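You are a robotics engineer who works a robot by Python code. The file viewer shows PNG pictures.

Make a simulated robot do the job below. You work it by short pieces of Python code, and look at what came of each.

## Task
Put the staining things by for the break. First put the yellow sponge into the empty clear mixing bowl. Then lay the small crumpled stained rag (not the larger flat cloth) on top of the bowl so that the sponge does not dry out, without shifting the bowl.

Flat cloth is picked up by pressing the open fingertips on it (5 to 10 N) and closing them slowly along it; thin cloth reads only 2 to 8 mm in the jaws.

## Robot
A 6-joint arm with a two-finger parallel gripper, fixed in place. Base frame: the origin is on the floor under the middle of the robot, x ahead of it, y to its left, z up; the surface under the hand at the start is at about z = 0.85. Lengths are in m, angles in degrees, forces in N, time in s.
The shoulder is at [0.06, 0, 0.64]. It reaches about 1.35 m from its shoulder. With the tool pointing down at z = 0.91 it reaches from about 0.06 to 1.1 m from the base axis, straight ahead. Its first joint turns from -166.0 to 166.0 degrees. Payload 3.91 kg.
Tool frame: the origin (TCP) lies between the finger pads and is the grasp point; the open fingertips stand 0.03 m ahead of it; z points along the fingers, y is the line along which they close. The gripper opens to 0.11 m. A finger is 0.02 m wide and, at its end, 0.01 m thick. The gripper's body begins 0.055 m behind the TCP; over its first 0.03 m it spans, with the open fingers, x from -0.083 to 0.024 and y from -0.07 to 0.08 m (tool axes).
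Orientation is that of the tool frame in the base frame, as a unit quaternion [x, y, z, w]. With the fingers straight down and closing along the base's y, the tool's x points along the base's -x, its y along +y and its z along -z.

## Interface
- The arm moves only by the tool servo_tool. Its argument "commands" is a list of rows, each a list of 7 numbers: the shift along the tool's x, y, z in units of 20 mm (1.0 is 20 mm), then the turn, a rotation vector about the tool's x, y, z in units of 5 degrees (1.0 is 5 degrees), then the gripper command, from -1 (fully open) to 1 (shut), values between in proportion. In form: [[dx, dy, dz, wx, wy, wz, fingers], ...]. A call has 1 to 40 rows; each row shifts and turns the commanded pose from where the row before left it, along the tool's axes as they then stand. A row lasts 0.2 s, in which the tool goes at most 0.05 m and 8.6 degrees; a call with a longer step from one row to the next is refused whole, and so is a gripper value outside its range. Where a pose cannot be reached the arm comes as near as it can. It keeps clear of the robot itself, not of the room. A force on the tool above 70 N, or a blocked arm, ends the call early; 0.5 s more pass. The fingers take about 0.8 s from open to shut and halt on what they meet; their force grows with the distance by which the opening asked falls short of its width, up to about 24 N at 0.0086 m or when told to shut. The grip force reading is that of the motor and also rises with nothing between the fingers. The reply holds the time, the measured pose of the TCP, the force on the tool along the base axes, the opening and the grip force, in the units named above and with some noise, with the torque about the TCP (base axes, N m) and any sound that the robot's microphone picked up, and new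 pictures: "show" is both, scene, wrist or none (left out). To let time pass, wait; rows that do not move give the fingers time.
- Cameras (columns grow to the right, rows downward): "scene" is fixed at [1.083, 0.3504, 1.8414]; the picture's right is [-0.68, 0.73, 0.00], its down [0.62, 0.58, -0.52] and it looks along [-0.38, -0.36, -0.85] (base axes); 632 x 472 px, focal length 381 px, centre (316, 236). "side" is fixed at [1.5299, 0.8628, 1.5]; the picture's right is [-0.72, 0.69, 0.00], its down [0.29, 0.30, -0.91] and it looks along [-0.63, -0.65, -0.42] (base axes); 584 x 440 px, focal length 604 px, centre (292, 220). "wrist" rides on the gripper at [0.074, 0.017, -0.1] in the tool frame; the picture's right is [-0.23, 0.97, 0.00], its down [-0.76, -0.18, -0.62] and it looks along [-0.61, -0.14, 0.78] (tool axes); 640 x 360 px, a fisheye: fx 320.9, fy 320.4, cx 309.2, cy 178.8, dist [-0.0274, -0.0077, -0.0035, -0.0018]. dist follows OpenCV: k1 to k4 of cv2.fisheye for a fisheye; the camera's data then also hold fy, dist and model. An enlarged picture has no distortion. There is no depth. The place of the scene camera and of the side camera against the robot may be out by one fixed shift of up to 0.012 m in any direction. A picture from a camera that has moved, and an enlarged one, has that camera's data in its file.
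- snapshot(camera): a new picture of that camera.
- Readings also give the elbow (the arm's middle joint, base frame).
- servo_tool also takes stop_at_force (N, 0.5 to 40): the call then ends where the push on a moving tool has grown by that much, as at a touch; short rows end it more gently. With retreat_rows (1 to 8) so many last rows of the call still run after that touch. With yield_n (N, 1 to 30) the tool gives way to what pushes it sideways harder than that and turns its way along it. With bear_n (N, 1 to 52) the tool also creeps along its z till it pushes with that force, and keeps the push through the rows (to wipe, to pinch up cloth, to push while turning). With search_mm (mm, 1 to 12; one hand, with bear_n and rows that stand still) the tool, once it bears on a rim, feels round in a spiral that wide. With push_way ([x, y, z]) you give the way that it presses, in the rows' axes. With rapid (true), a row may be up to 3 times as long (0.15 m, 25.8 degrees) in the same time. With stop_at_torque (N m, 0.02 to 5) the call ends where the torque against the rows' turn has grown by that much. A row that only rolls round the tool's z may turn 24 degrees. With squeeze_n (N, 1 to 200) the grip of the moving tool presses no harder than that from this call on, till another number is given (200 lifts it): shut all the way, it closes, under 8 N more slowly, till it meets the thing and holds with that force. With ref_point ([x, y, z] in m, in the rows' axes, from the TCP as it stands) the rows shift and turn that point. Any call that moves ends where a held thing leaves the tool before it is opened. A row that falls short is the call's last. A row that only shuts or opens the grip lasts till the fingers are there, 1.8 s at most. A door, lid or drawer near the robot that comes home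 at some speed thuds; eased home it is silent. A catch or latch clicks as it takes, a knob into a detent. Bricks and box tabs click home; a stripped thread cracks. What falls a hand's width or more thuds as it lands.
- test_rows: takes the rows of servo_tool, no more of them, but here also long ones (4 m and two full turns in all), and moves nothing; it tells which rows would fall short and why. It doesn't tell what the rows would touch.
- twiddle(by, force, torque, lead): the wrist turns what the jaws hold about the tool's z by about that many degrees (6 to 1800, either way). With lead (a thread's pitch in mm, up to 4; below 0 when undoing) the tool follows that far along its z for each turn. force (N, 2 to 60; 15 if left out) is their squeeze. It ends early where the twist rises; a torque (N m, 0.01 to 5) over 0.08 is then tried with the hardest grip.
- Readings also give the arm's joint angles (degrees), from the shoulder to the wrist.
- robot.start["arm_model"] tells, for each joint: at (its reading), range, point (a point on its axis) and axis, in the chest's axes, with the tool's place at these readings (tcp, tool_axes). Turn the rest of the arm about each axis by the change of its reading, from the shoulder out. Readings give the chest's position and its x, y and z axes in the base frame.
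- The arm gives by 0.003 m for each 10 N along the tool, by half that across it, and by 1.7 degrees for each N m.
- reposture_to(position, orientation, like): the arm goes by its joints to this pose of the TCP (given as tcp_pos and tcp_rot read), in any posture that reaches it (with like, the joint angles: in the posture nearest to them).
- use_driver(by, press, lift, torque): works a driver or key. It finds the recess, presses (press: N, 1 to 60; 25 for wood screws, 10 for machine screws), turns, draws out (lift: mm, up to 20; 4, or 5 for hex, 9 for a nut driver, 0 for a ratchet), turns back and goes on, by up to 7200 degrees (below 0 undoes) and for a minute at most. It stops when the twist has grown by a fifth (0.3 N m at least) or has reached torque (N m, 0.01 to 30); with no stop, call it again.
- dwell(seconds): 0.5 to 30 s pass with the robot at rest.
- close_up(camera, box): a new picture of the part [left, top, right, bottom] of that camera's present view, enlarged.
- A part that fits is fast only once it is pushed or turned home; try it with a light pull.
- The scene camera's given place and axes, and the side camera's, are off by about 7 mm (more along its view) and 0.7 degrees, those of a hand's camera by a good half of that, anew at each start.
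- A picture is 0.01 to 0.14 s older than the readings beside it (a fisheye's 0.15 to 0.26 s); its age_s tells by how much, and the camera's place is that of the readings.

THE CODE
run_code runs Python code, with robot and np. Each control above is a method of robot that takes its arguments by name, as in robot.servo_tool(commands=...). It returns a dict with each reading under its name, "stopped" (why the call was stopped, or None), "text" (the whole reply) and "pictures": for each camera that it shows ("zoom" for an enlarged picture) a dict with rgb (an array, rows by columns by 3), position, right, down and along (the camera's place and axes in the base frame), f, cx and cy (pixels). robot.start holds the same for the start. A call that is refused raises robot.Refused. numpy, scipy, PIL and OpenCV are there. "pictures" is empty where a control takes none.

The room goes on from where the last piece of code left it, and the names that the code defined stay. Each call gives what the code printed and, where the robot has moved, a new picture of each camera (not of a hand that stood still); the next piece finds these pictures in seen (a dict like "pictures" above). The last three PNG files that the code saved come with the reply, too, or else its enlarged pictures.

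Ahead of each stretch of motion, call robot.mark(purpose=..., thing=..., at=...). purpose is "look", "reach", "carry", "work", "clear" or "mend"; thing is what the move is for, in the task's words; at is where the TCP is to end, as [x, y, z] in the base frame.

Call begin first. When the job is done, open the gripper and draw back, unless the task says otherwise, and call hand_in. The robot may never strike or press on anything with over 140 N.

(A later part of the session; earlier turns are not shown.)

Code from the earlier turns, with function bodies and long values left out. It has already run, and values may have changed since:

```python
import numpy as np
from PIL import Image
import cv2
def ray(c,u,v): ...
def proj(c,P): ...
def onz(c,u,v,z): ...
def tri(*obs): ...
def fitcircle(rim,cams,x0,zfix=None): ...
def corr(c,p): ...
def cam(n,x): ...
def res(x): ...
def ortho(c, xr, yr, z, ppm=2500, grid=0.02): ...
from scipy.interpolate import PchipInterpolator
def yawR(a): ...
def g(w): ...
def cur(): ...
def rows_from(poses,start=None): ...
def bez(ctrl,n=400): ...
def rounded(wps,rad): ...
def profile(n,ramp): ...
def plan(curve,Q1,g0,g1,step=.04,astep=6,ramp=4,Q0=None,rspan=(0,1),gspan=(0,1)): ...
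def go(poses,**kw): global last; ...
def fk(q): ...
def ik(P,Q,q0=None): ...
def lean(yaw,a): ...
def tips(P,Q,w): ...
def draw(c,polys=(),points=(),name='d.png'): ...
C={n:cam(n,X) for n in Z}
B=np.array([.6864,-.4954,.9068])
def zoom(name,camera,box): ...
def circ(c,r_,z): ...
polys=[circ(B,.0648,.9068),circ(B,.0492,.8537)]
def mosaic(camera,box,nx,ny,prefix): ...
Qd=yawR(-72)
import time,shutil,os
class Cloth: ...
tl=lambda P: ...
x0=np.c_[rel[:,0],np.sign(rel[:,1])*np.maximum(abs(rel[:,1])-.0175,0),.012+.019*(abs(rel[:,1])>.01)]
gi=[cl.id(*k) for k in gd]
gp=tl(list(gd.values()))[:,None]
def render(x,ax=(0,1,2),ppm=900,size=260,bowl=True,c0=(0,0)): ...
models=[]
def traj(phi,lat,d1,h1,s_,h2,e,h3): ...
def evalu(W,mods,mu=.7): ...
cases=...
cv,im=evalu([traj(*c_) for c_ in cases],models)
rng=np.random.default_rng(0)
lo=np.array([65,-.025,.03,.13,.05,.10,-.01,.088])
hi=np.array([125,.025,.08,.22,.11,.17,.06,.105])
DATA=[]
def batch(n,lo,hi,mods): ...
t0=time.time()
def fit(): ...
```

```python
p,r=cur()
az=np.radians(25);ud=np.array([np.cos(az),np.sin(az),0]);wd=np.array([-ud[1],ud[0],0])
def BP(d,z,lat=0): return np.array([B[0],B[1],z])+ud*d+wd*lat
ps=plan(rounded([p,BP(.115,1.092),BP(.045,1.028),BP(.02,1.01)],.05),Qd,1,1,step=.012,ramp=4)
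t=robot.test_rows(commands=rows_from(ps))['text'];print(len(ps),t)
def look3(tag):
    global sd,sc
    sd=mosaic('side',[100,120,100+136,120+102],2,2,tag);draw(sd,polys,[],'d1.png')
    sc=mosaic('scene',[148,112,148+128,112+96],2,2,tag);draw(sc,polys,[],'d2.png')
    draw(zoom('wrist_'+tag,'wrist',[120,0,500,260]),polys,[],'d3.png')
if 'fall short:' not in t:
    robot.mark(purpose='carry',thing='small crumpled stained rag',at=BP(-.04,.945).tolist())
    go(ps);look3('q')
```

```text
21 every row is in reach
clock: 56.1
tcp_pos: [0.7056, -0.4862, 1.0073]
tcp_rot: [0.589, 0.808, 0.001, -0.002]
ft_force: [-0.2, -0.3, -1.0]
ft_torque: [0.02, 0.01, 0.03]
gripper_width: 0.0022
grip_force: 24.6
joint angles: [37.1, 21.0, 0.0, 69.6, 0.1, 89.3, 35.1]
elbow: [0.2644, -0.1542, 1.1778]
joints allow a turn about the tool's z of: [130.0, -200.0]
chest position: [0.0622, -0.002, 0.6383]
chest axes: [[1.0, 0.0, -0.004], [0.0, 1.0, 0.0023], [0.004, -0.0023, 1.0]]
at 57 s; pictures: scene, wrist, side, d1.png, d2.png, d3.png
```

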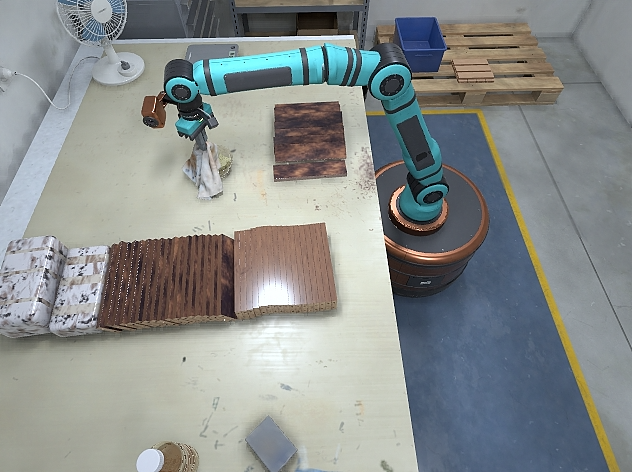

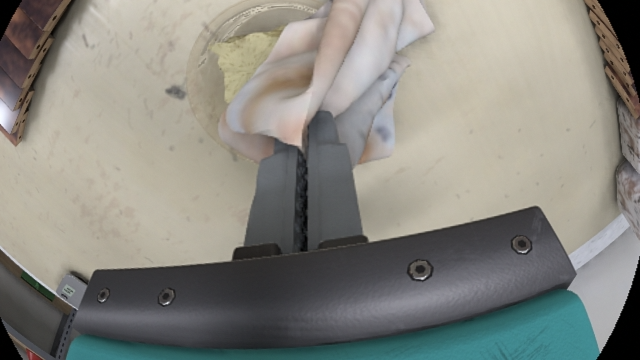

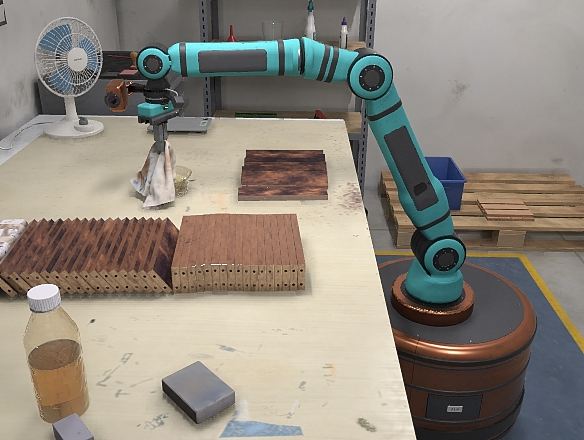

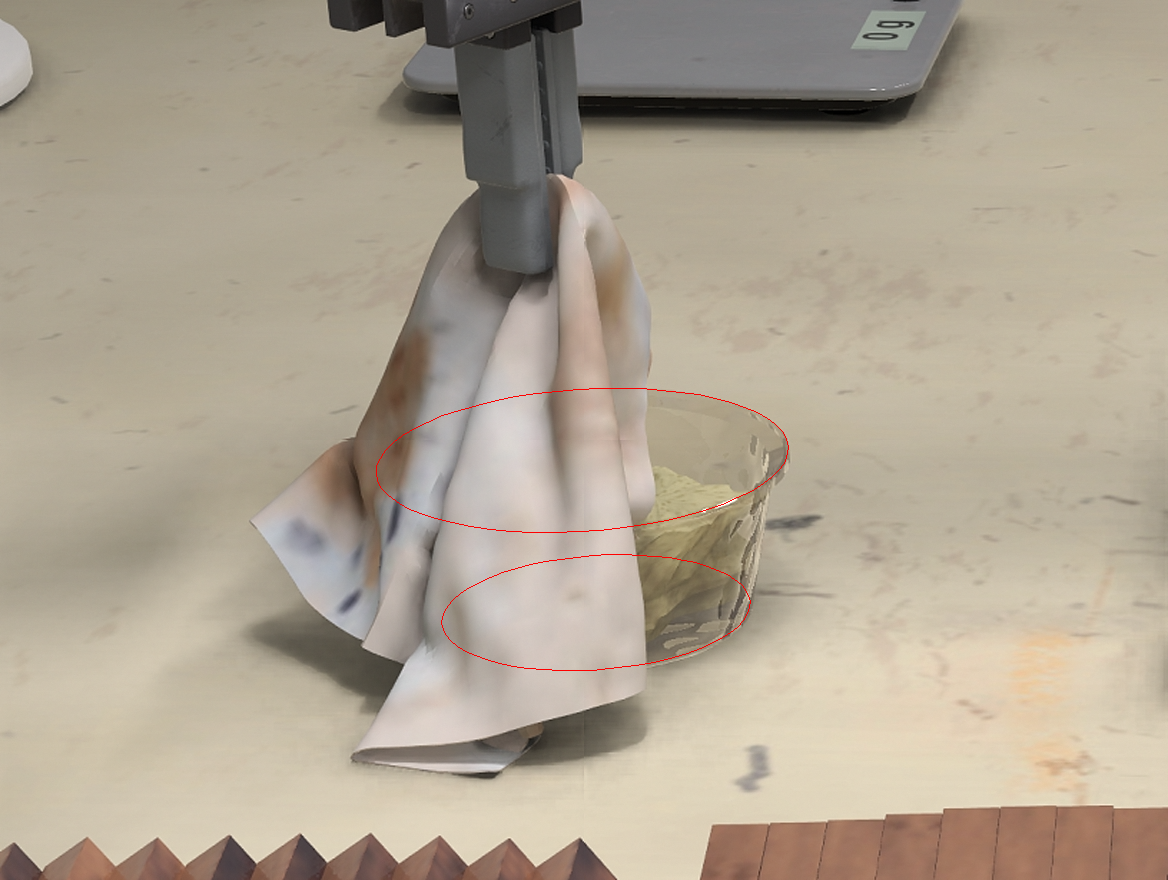

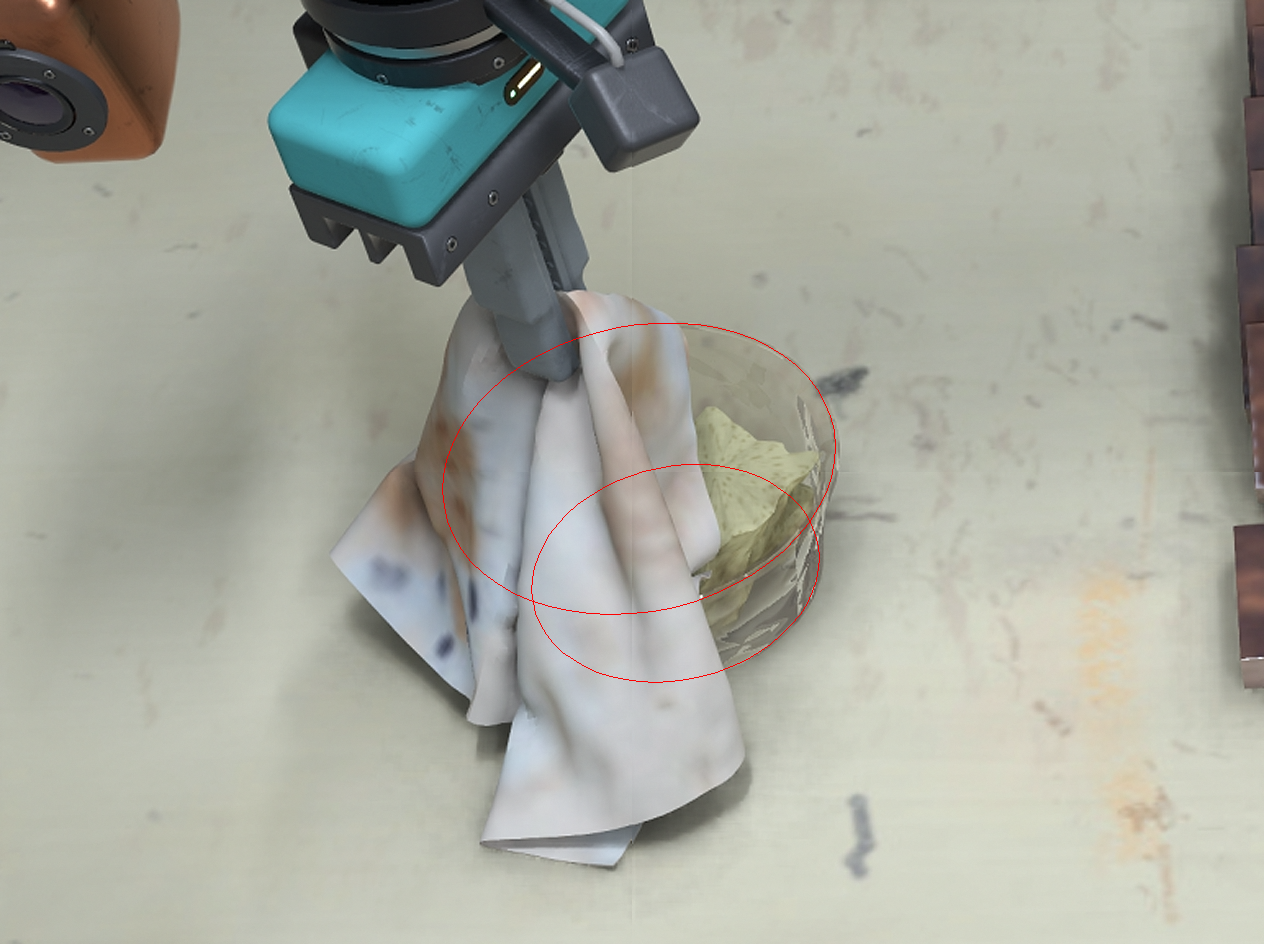

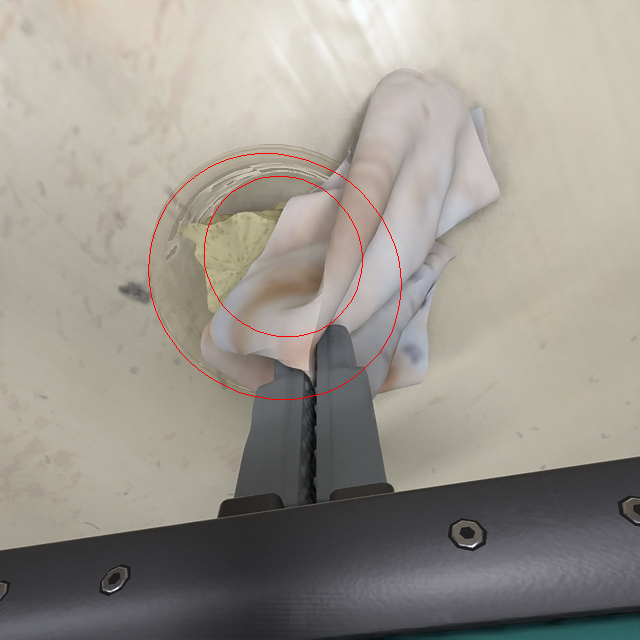

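```python
p,r=cur()
ps=plan(np.array([p,BP(-.04,.968,.008)]),Qd,1,1,step=.009,ramp=3)
robot.mark(purpose='carry',thing='small crumpled stained rag',at=BP(-.04,.945).tolist())
go(ps);look3('r')
```

```text
clock: 59.4
tcp_pos: [0.6476, -0.5058, 0.9682]
tcp_rot: [0.589, 0.808, 0.002, 0.003]
ft_force: [-0.3, 0.5, 0.4]
ft_torque: [0.0, -0.03, 0.07]
gripper_width: 0.0022
grip_force: 24.0
joint angles: [40.8, 17.3, 0.0, 79.1, 0.2, 83.1, 31.3]
elbow: [0.2281, -0.144, 1.1904]
joints allow a turn about the tool's z of: [140.0, -200.0]
chest position: [0.062, -0.002, 0.6384]
chest axes: [[1.0, 0.0, -0.0036], [0.0, 1.0, 0.0023], [0.0036, -0.0023, 1.0]]
at 60 s; pictures: scene, wrist, side, d1.png, d2.png, d3.png
```

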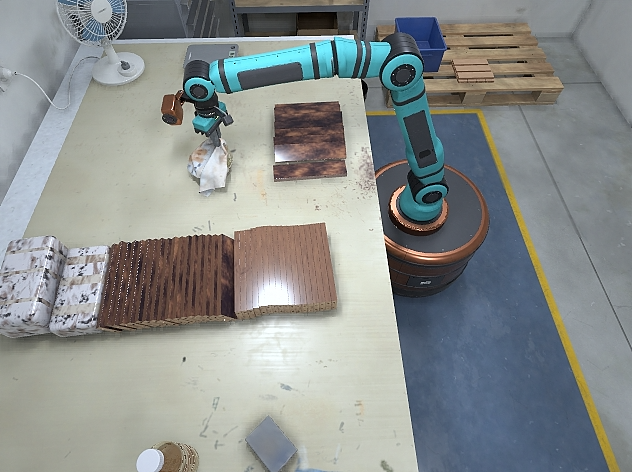

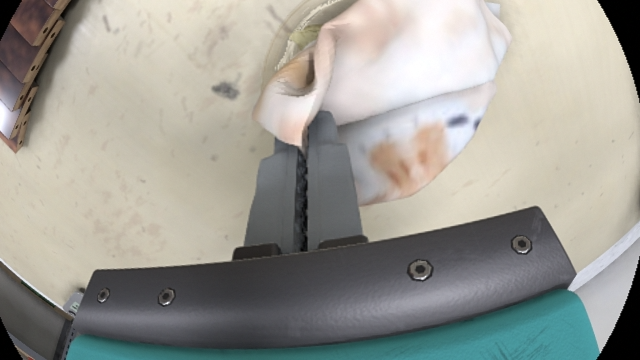

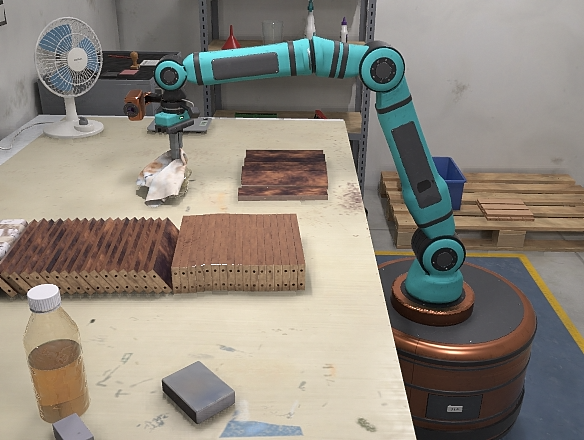

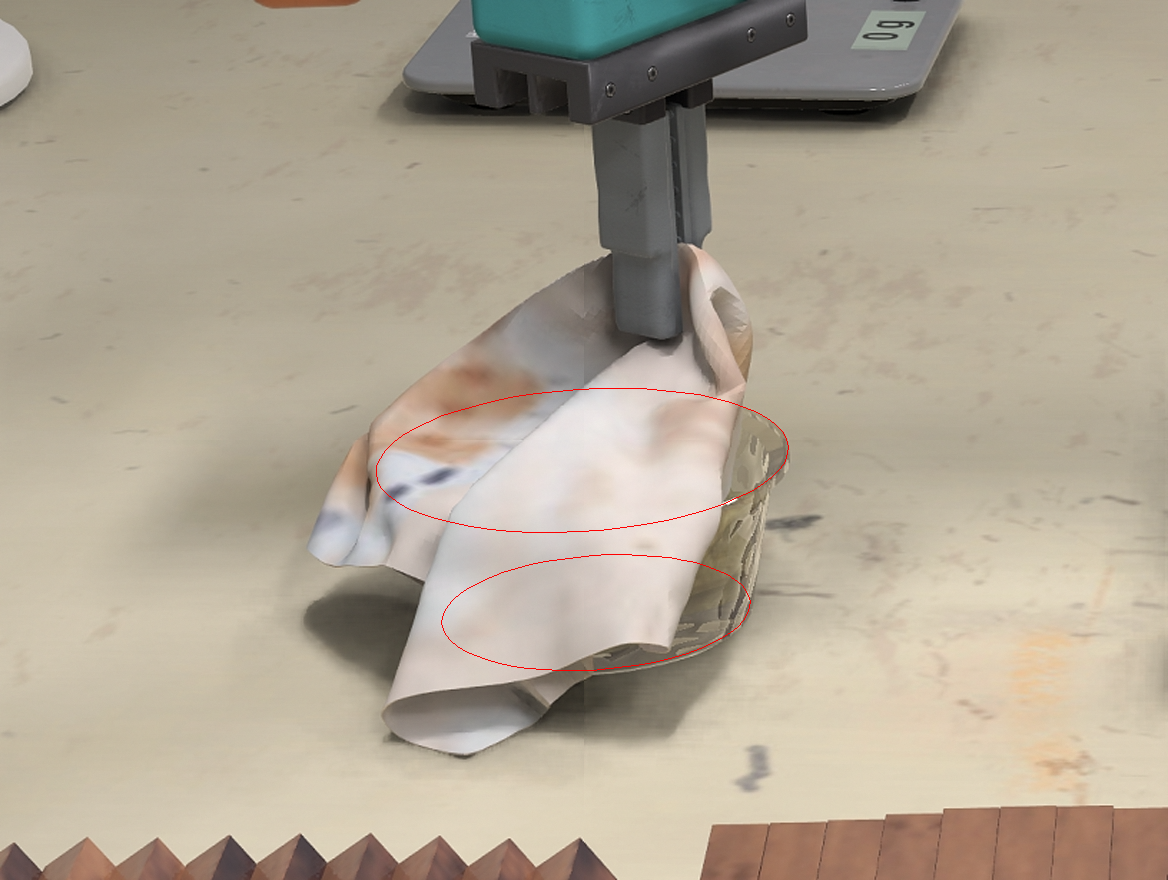

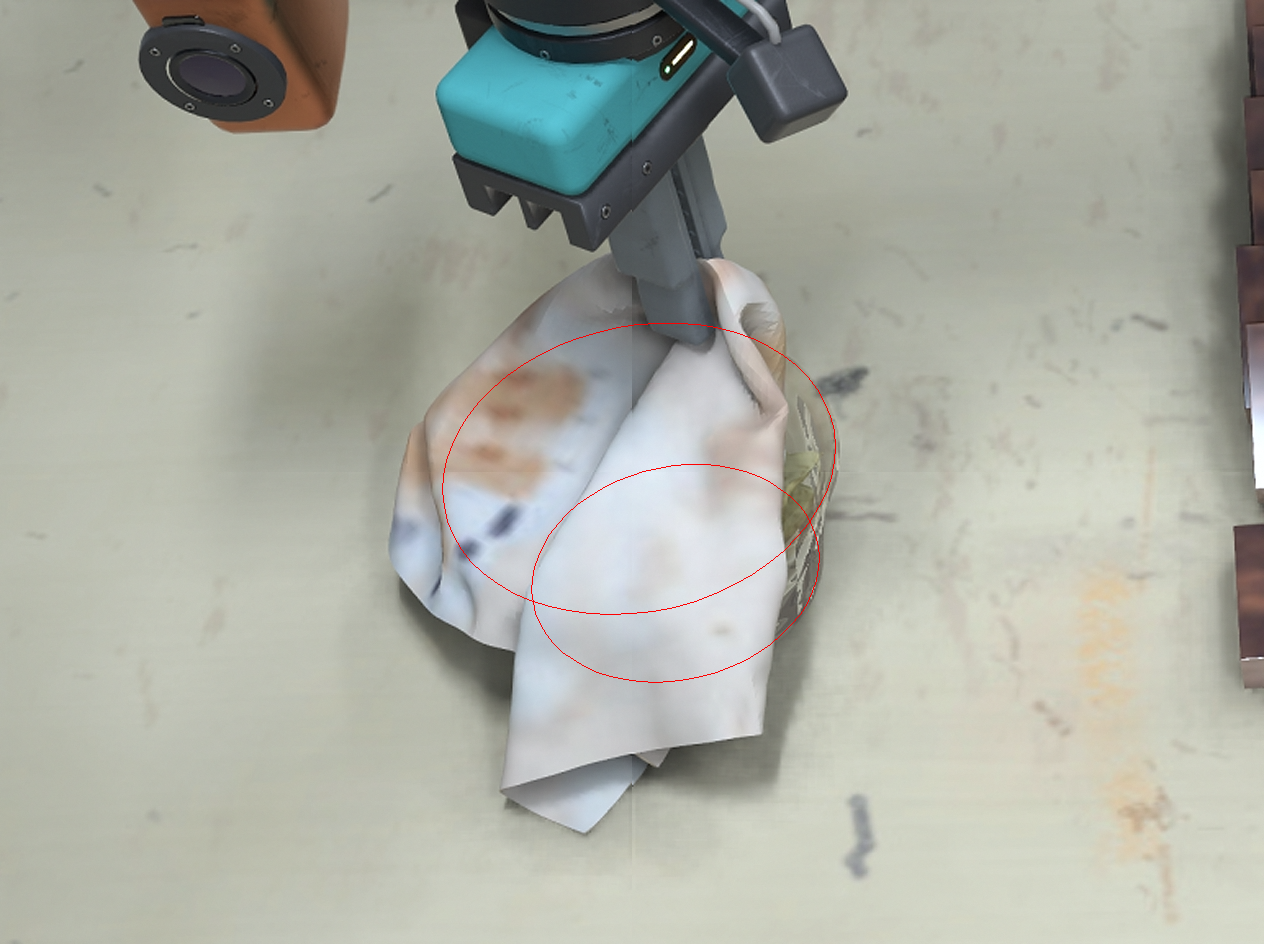

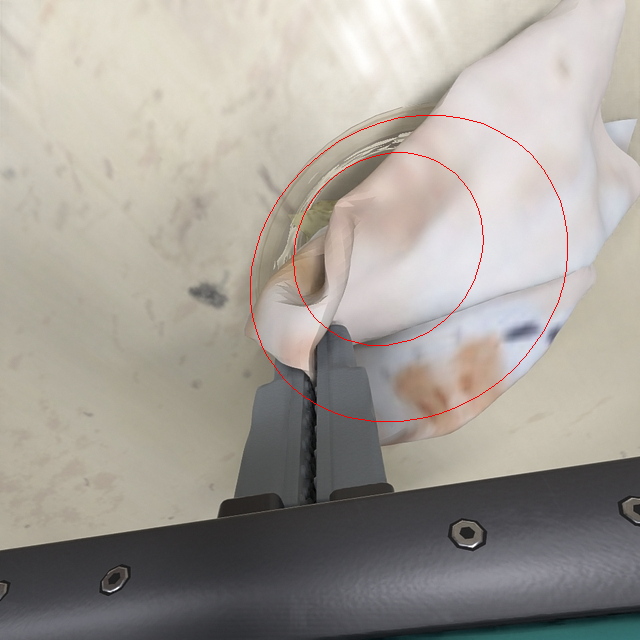

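```python
wr=C['wrist_r']
obs={'blue a':[(sd,438,476),(sc,504,521),(wr,519,331)],'blue b':[(sd,397,492),(sc,466,550)],'dot':[(sd,645,545),(sc,722,630),(wr,563,68)],
'cd edge':[(sd,423,582),(sc,514,651)],'cd edge2':[(sd,385,565),(sc,472,635)],'D':[(sd,310,548),(sc,391,560)],'bc':[(sd,668,652),(sc,762,734)],'bc2':[(sd,385,712),(sc,501,791)],'C':[(sd,466,755),(sc,585,832)],
'kink':[(sd,745,388),(sc,787,410),(wr,340,200)],'left top':[(sd,372,430),(sc,427,415)],'stain':[(sd,470,378),(sc,510,380)],'nose':[(sd,748,325),(sc,783,315),(wr,255,305)]}
for k,o in obs.items():
    t=tri(*o);d=t[0]-B;print(k,t,'r %.3f az %.0f dz %.3f'%(np.hypot(*d[:2]),np.degrees(np.arctan2(d[1],d[0])),d[2]))
def orth2(cs,z,name='d1.png'):
    ims=[]
    for c_ in cs:
        im=ortho(c_,(B[0]-.12,B[0]+.12),(B[1]-.12,B[1]+.12),z,ppm=2500);cv2.circle(im,(300,300),int(.0648*2500),(0,160,0),1);cv2.circle(im,(300,300),int(.058*2500),(0,160,0),1);ims.append(im)
    Image.fromarray(np.hstack(ims)).save(name)
orth2([sc,wr],.908)
```

```text
blue a (array([ 0.736, -0.501,  0.913]), [0.0011, 0.0015, 0.0007]) r 0.050 az -6 dz 0.006
blue b (array([ 0.7492, -0.5052,  0.9089]), [0.0007, 0.0007]) r 0.064 az -9 dz 0.002
dot (array([ 0.7161, -0.4165,  0.9092]), [0.0014, 0.0016, 0.001]) r 0.084 az 69 dz 0.002
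cd edge (array([ 0.7589, -0.4769,  0.8895]), [0.0, 0.0]) r 0.075 az 14 dz -0.017
cd edge2 (array([ 0.7652, -0.4886,  0.8935]), [0.0004, 0.0004]) r 0.079 az 5 dz -0.013
D (array([ 0.7592, -0.5457,  0.8809]), [0.0006, 0.0006]) r 0.088 az -35 dz -0.026
bc (array([ 0.7222, -0.3984,  0.8795]), [0.0003, 0.0003]) r 0.103 az 70 dz -0.027
bc2 (array([ 0.7886, -0.4567,  0.8608]), [0.0006, 0.0006]) r 0.109 az 21 dz -0.046
C (array([ 0.7775, -0.4303,  0.8515]), [0.0005, 0.0005]) r 0.112 az 36 dz -0.055
kink (array([ 0.6518, -0.4528,  0.9343]), [0.0011, 0.0015, 0.0011]) r 0.055 az 129 dz 0.027
left top (array([ 0.7205, -0.5664,  0.9055]), [0.0002, 0.0002]) r 0.079 az -64 dz -0.001
stain (array([ 0.6995, -0.5389,  0.9256]), [0.0007, 0.0007]) r 0.045 az -73 dz 0.019
nose (array([ 0.627 , -0.4846,  0.9398]), [0.0005, 0.0017, 0.0013]) r 0.060 az 170 dz 0.033
at 60 s; pictures: d1.png
```

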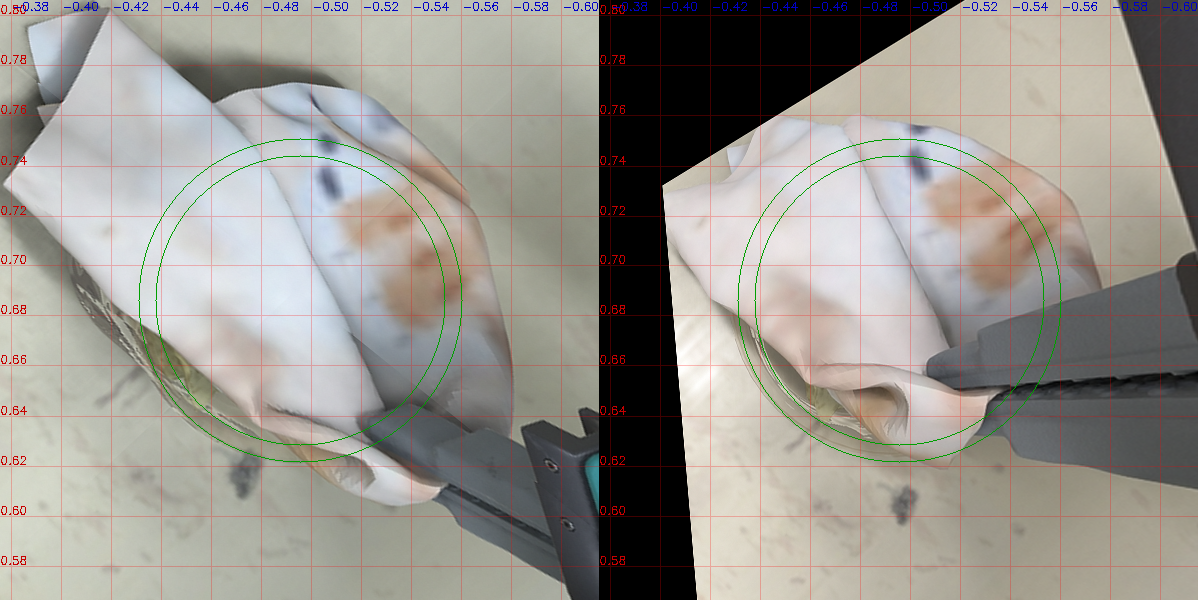

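```python
p,r=cur()
Pe=np.array([.6335,-.5075,.952])
ps=plan(rounded([p,[.636,-.5072,.963],Pe],.01),Qd,1,1,step=.004,ramp=2)
robot.mark(purpose='carry',thing='small crumpled stained rag',at=Pe.tolist())
go(ps,stop_at_force=3);look3('s')
```

```text
clock: 61.5
tcp_pos: [0.6334, -0.5078, 0.9528]
tcp_rot: [0.584, 0.812, 0.001, 0.001]
ft_force: [-0.1, 0.5, -1.1]
ft_torque: [-0.02, 0.01, 0.01]
gripper_width: 0.0022
grip_force: 24.1
joint angles: [41.6, 16.4, 0.0, 82.1, 0.2, 81.2, 29.9]
elbow: [0.216, -0.1398, 1.1949]
joints allow a turn about the tool's z of: [140.0, -200.0]
chest position: [0.062, -0.002, 0.6384]
chest axes: [[1.0, 0.0, -0.0036], [0.0, 1.0, 0.0023], [0.0036, -0.0023, 1.0]]
at 62 s; pictures: scene, wrist, side, d1.png, d2.png, d3.png
```

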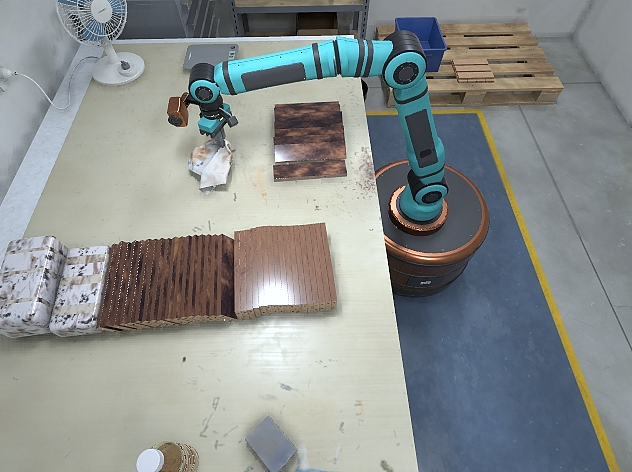

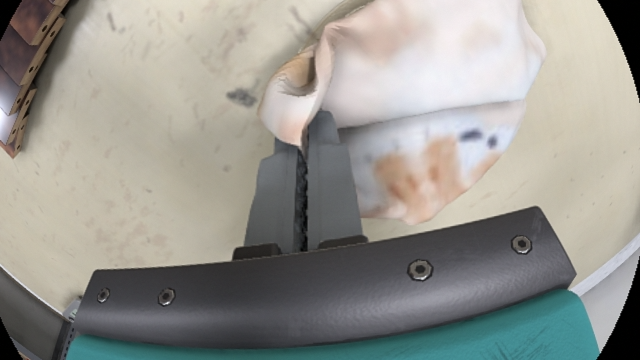

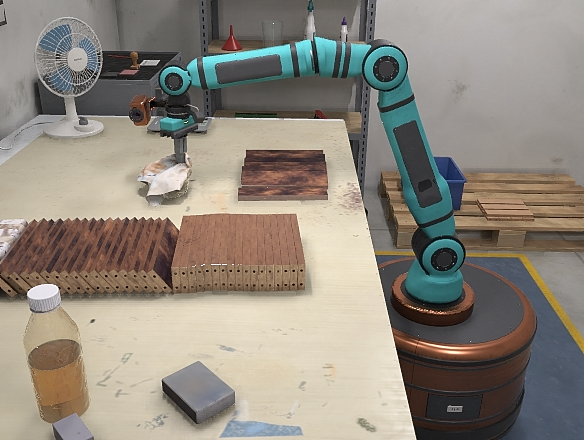

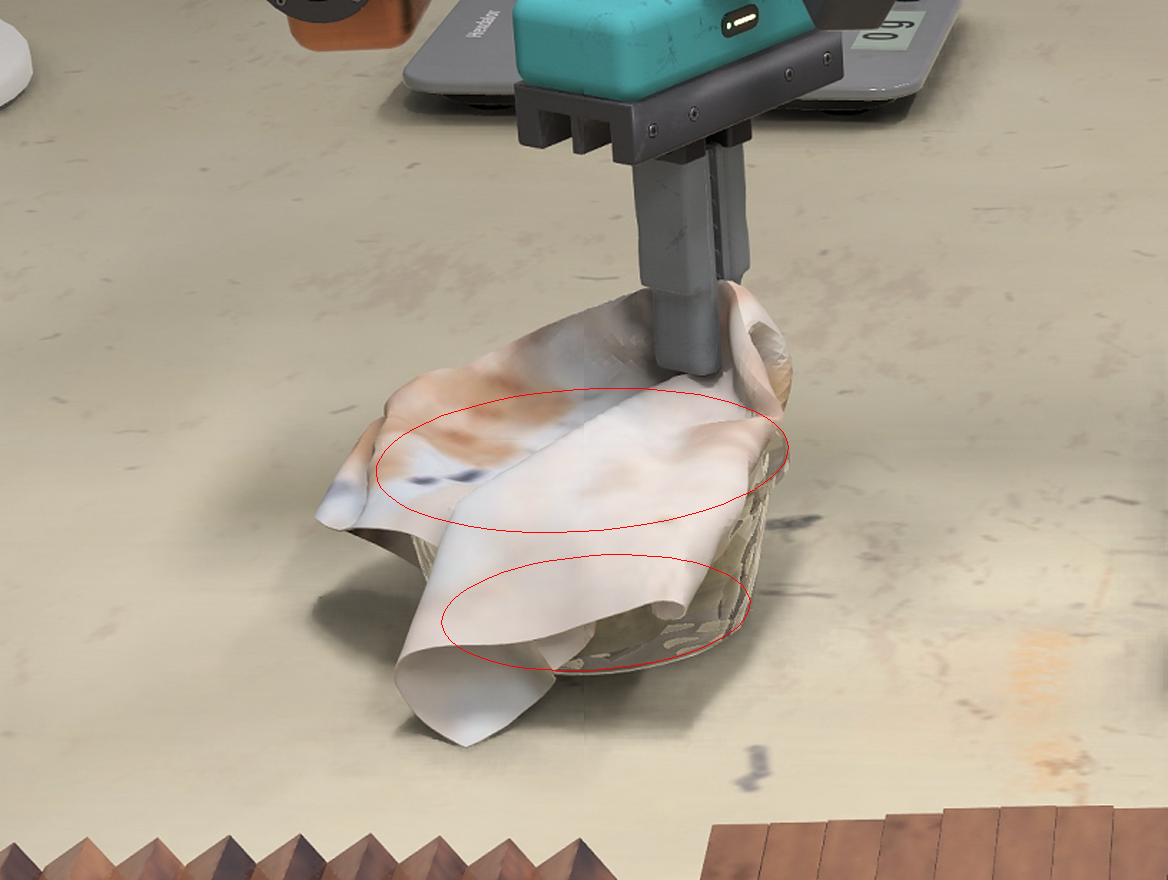

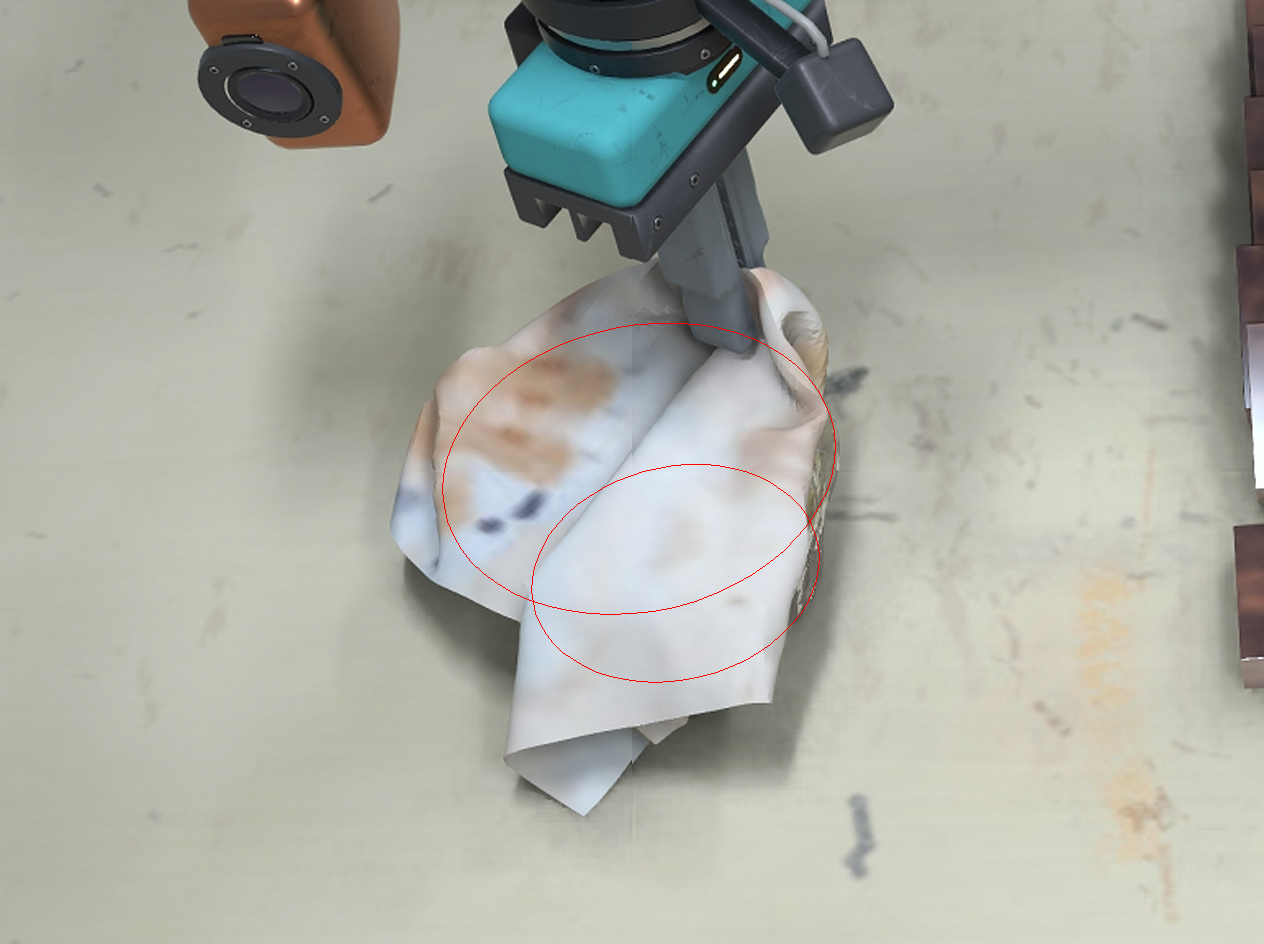

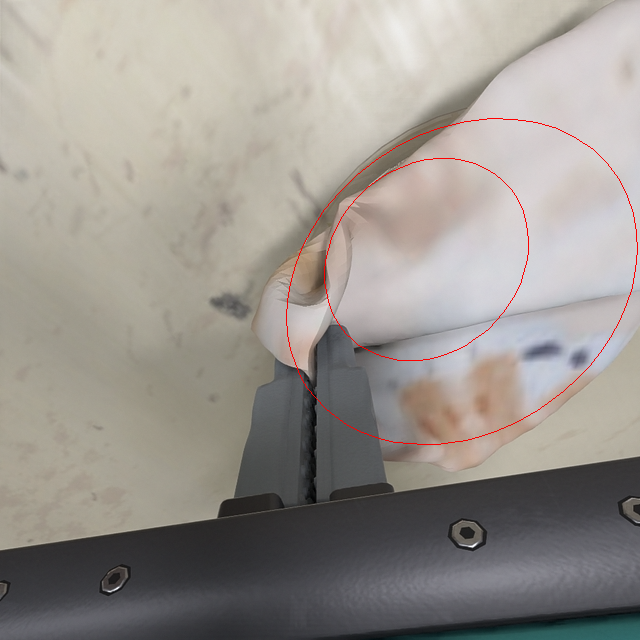

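```python
p,r=cur()
robot.mark(purpose='clear',thing='small crumpled stained rag',at=[p[0],p[1],1.09])
go([(p,r,g(w)) for w in(.013,.022,.031,.04)]);look3('t')
```

```text
clock: 67.7
tcp_pos: [0.6325, -0.5072, 0.9522]
tcp_rot: [0.584, 0.812, 0.001, -0.001]
ft_force: [0.0, 0.2, -0.9]
mean force: [0.03, 0.02, 0.06]
ft_torque: [-0.02, 0.0, 0.04]
gripper_width: 0.0402
grip_force: 0.1
joint angles: [41.6, 16.5, 0.0, 81.8, 0.2, 81.6, 29.9]
elbow: [0.2178, -0.1402, 1.196]
joints allow a turn about the tool's z of: [140.0, -200.0]
chest position: [0.062, -0.002, 0.6384]
chest axes: [[1.0, 0.0, -0.0036], [0.0, 1.0, 0.0023], [0.0036, -0.0023, 1.0]]
at 68 s; pictures: scene, wrist, side, d1.png, d2.png, d3.png
```

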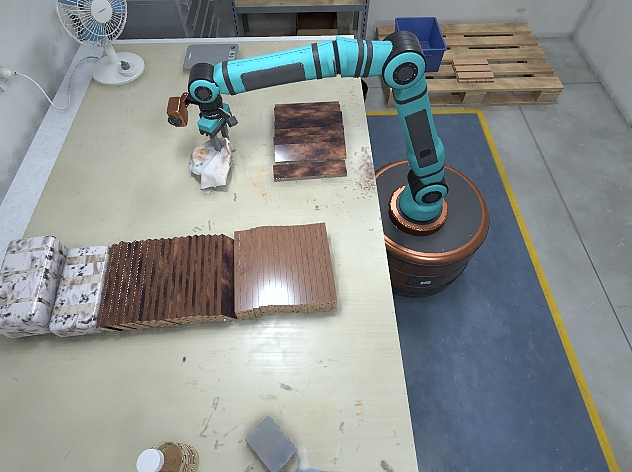

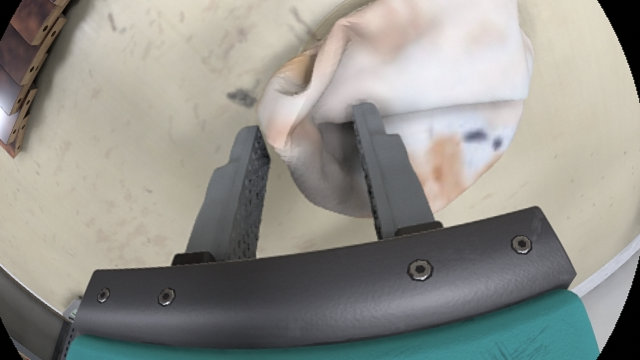

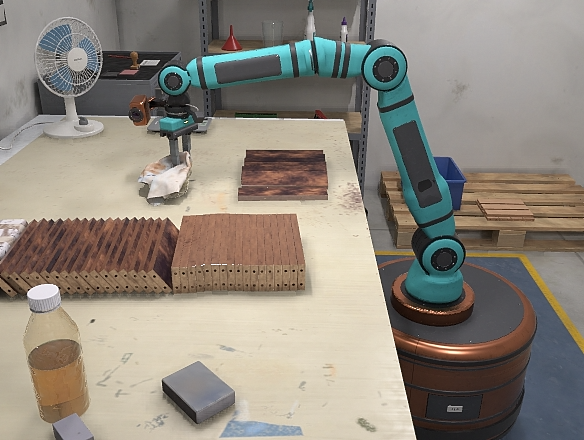

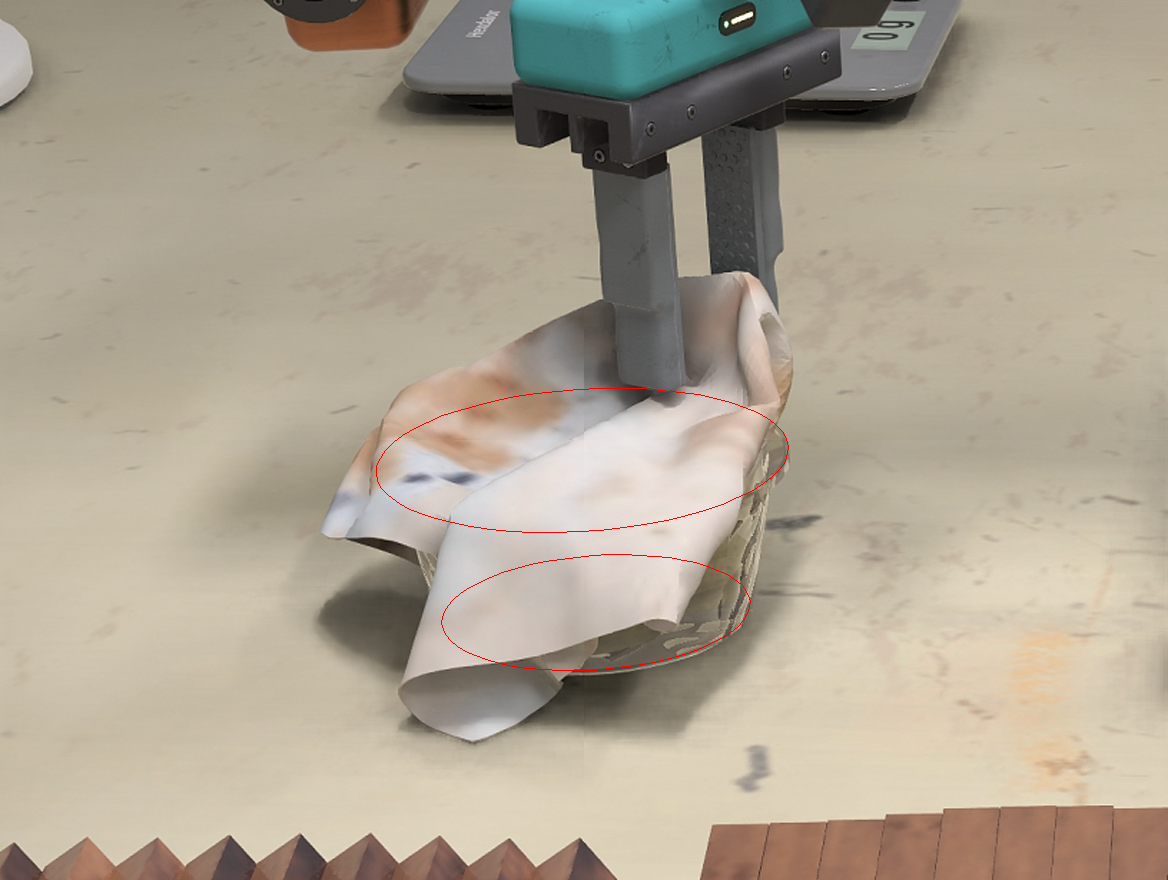

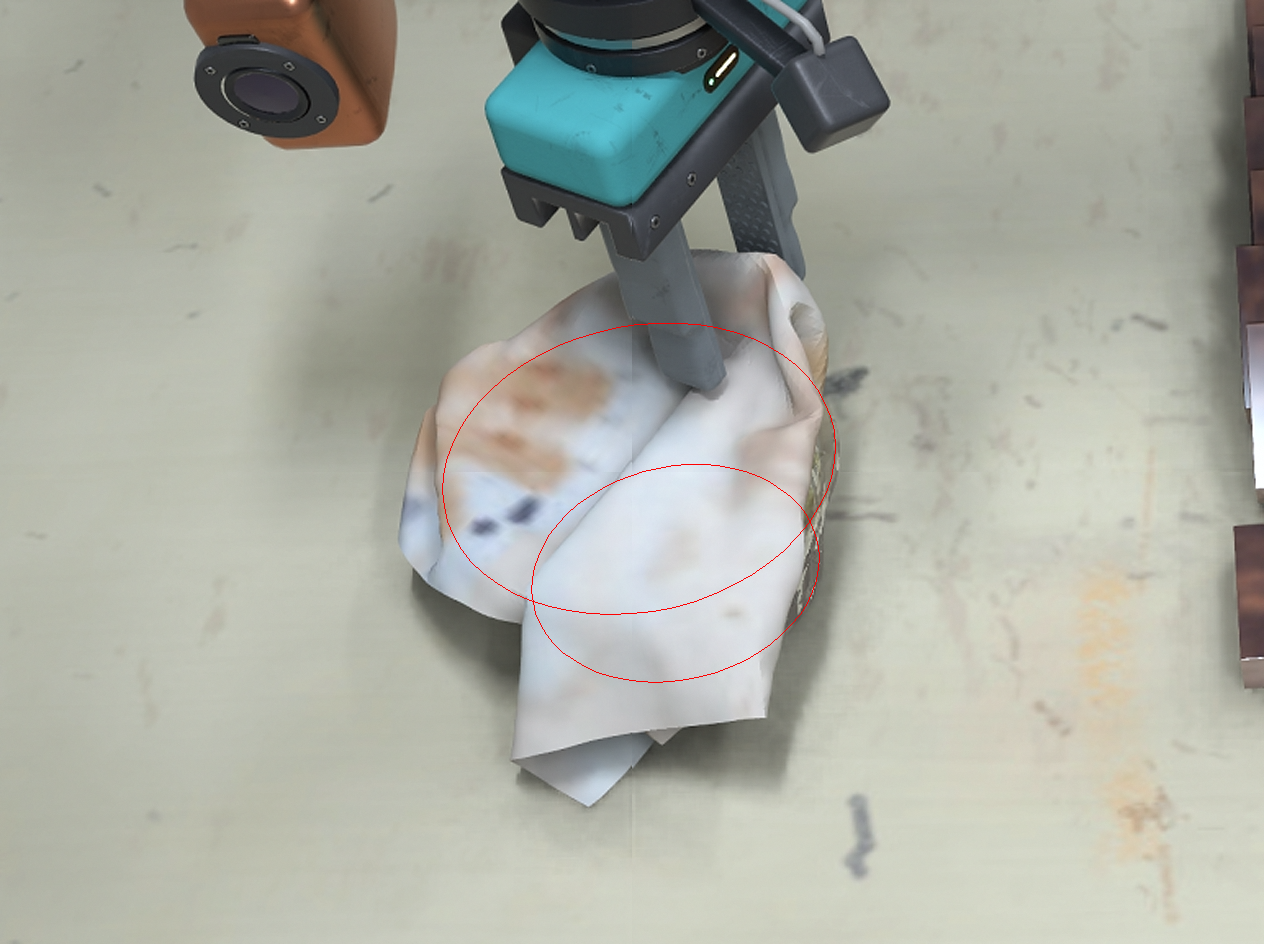

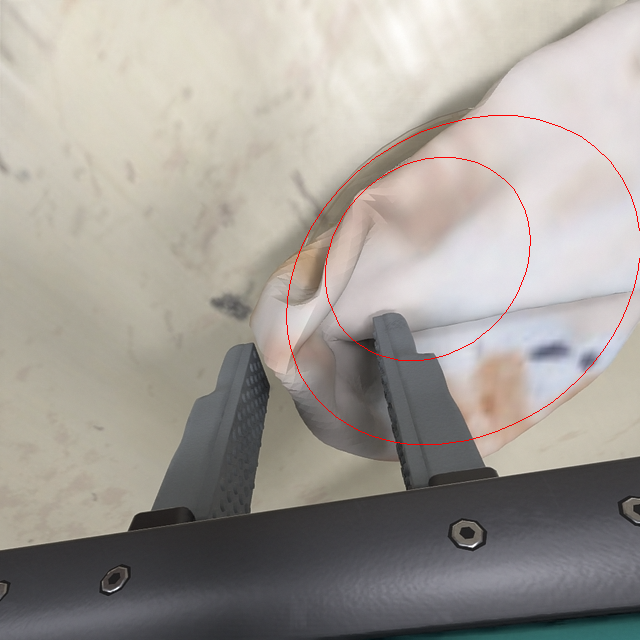

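```python
p,r=cur()
Pf=np.array([p[0]-.006,p[1]-.002,1.11])
ps=plan(np.array([p,Pf]),r,g(.044),-1,step=.025,ramp=5,gspan=(0,.7))
print(robot.test_rows(commands=rows_from(ps))['text'])
robot.mark(purpose='clear',thing='small crumpled stained rag',at=Pf.tolist())
go(ps);look3('u')
draw(zoom('wrist_u2','wrist',[270,0,470,150]),polys,[],'d3.png')
```

```text
every row is in reach
clock: 70.3
tcp_pos: [0.6256, -0.5097, 1.1103]
tcp_rot: [0.584, 0.812, 0.001, 0.0]
ft_force: [-0.4, -0.2, 0.2]
ft_torque: [-0.01, -0.03, -0.01]
gripper_width: 0.1096
grip_force: 0.1
joint angles: [42.0, 17.5, 0.0, 63.8, 0.2, 98.4, 29.5]
elbow: [0.2257, -0.1501, 1.1905]
joints allow a turn about the tool's z of: [140.0, -200.0]
chest position: [0.062, -0.002, 0.6384]
chest axes: [[1.0, 0.0, -0.0036], [0.0, 1.0, 0.0024], [0.0036, -0.0024, 1.0]]
at 70 s; pictures: scene, wrist, side, d1.png, d2.png, d3.png
```

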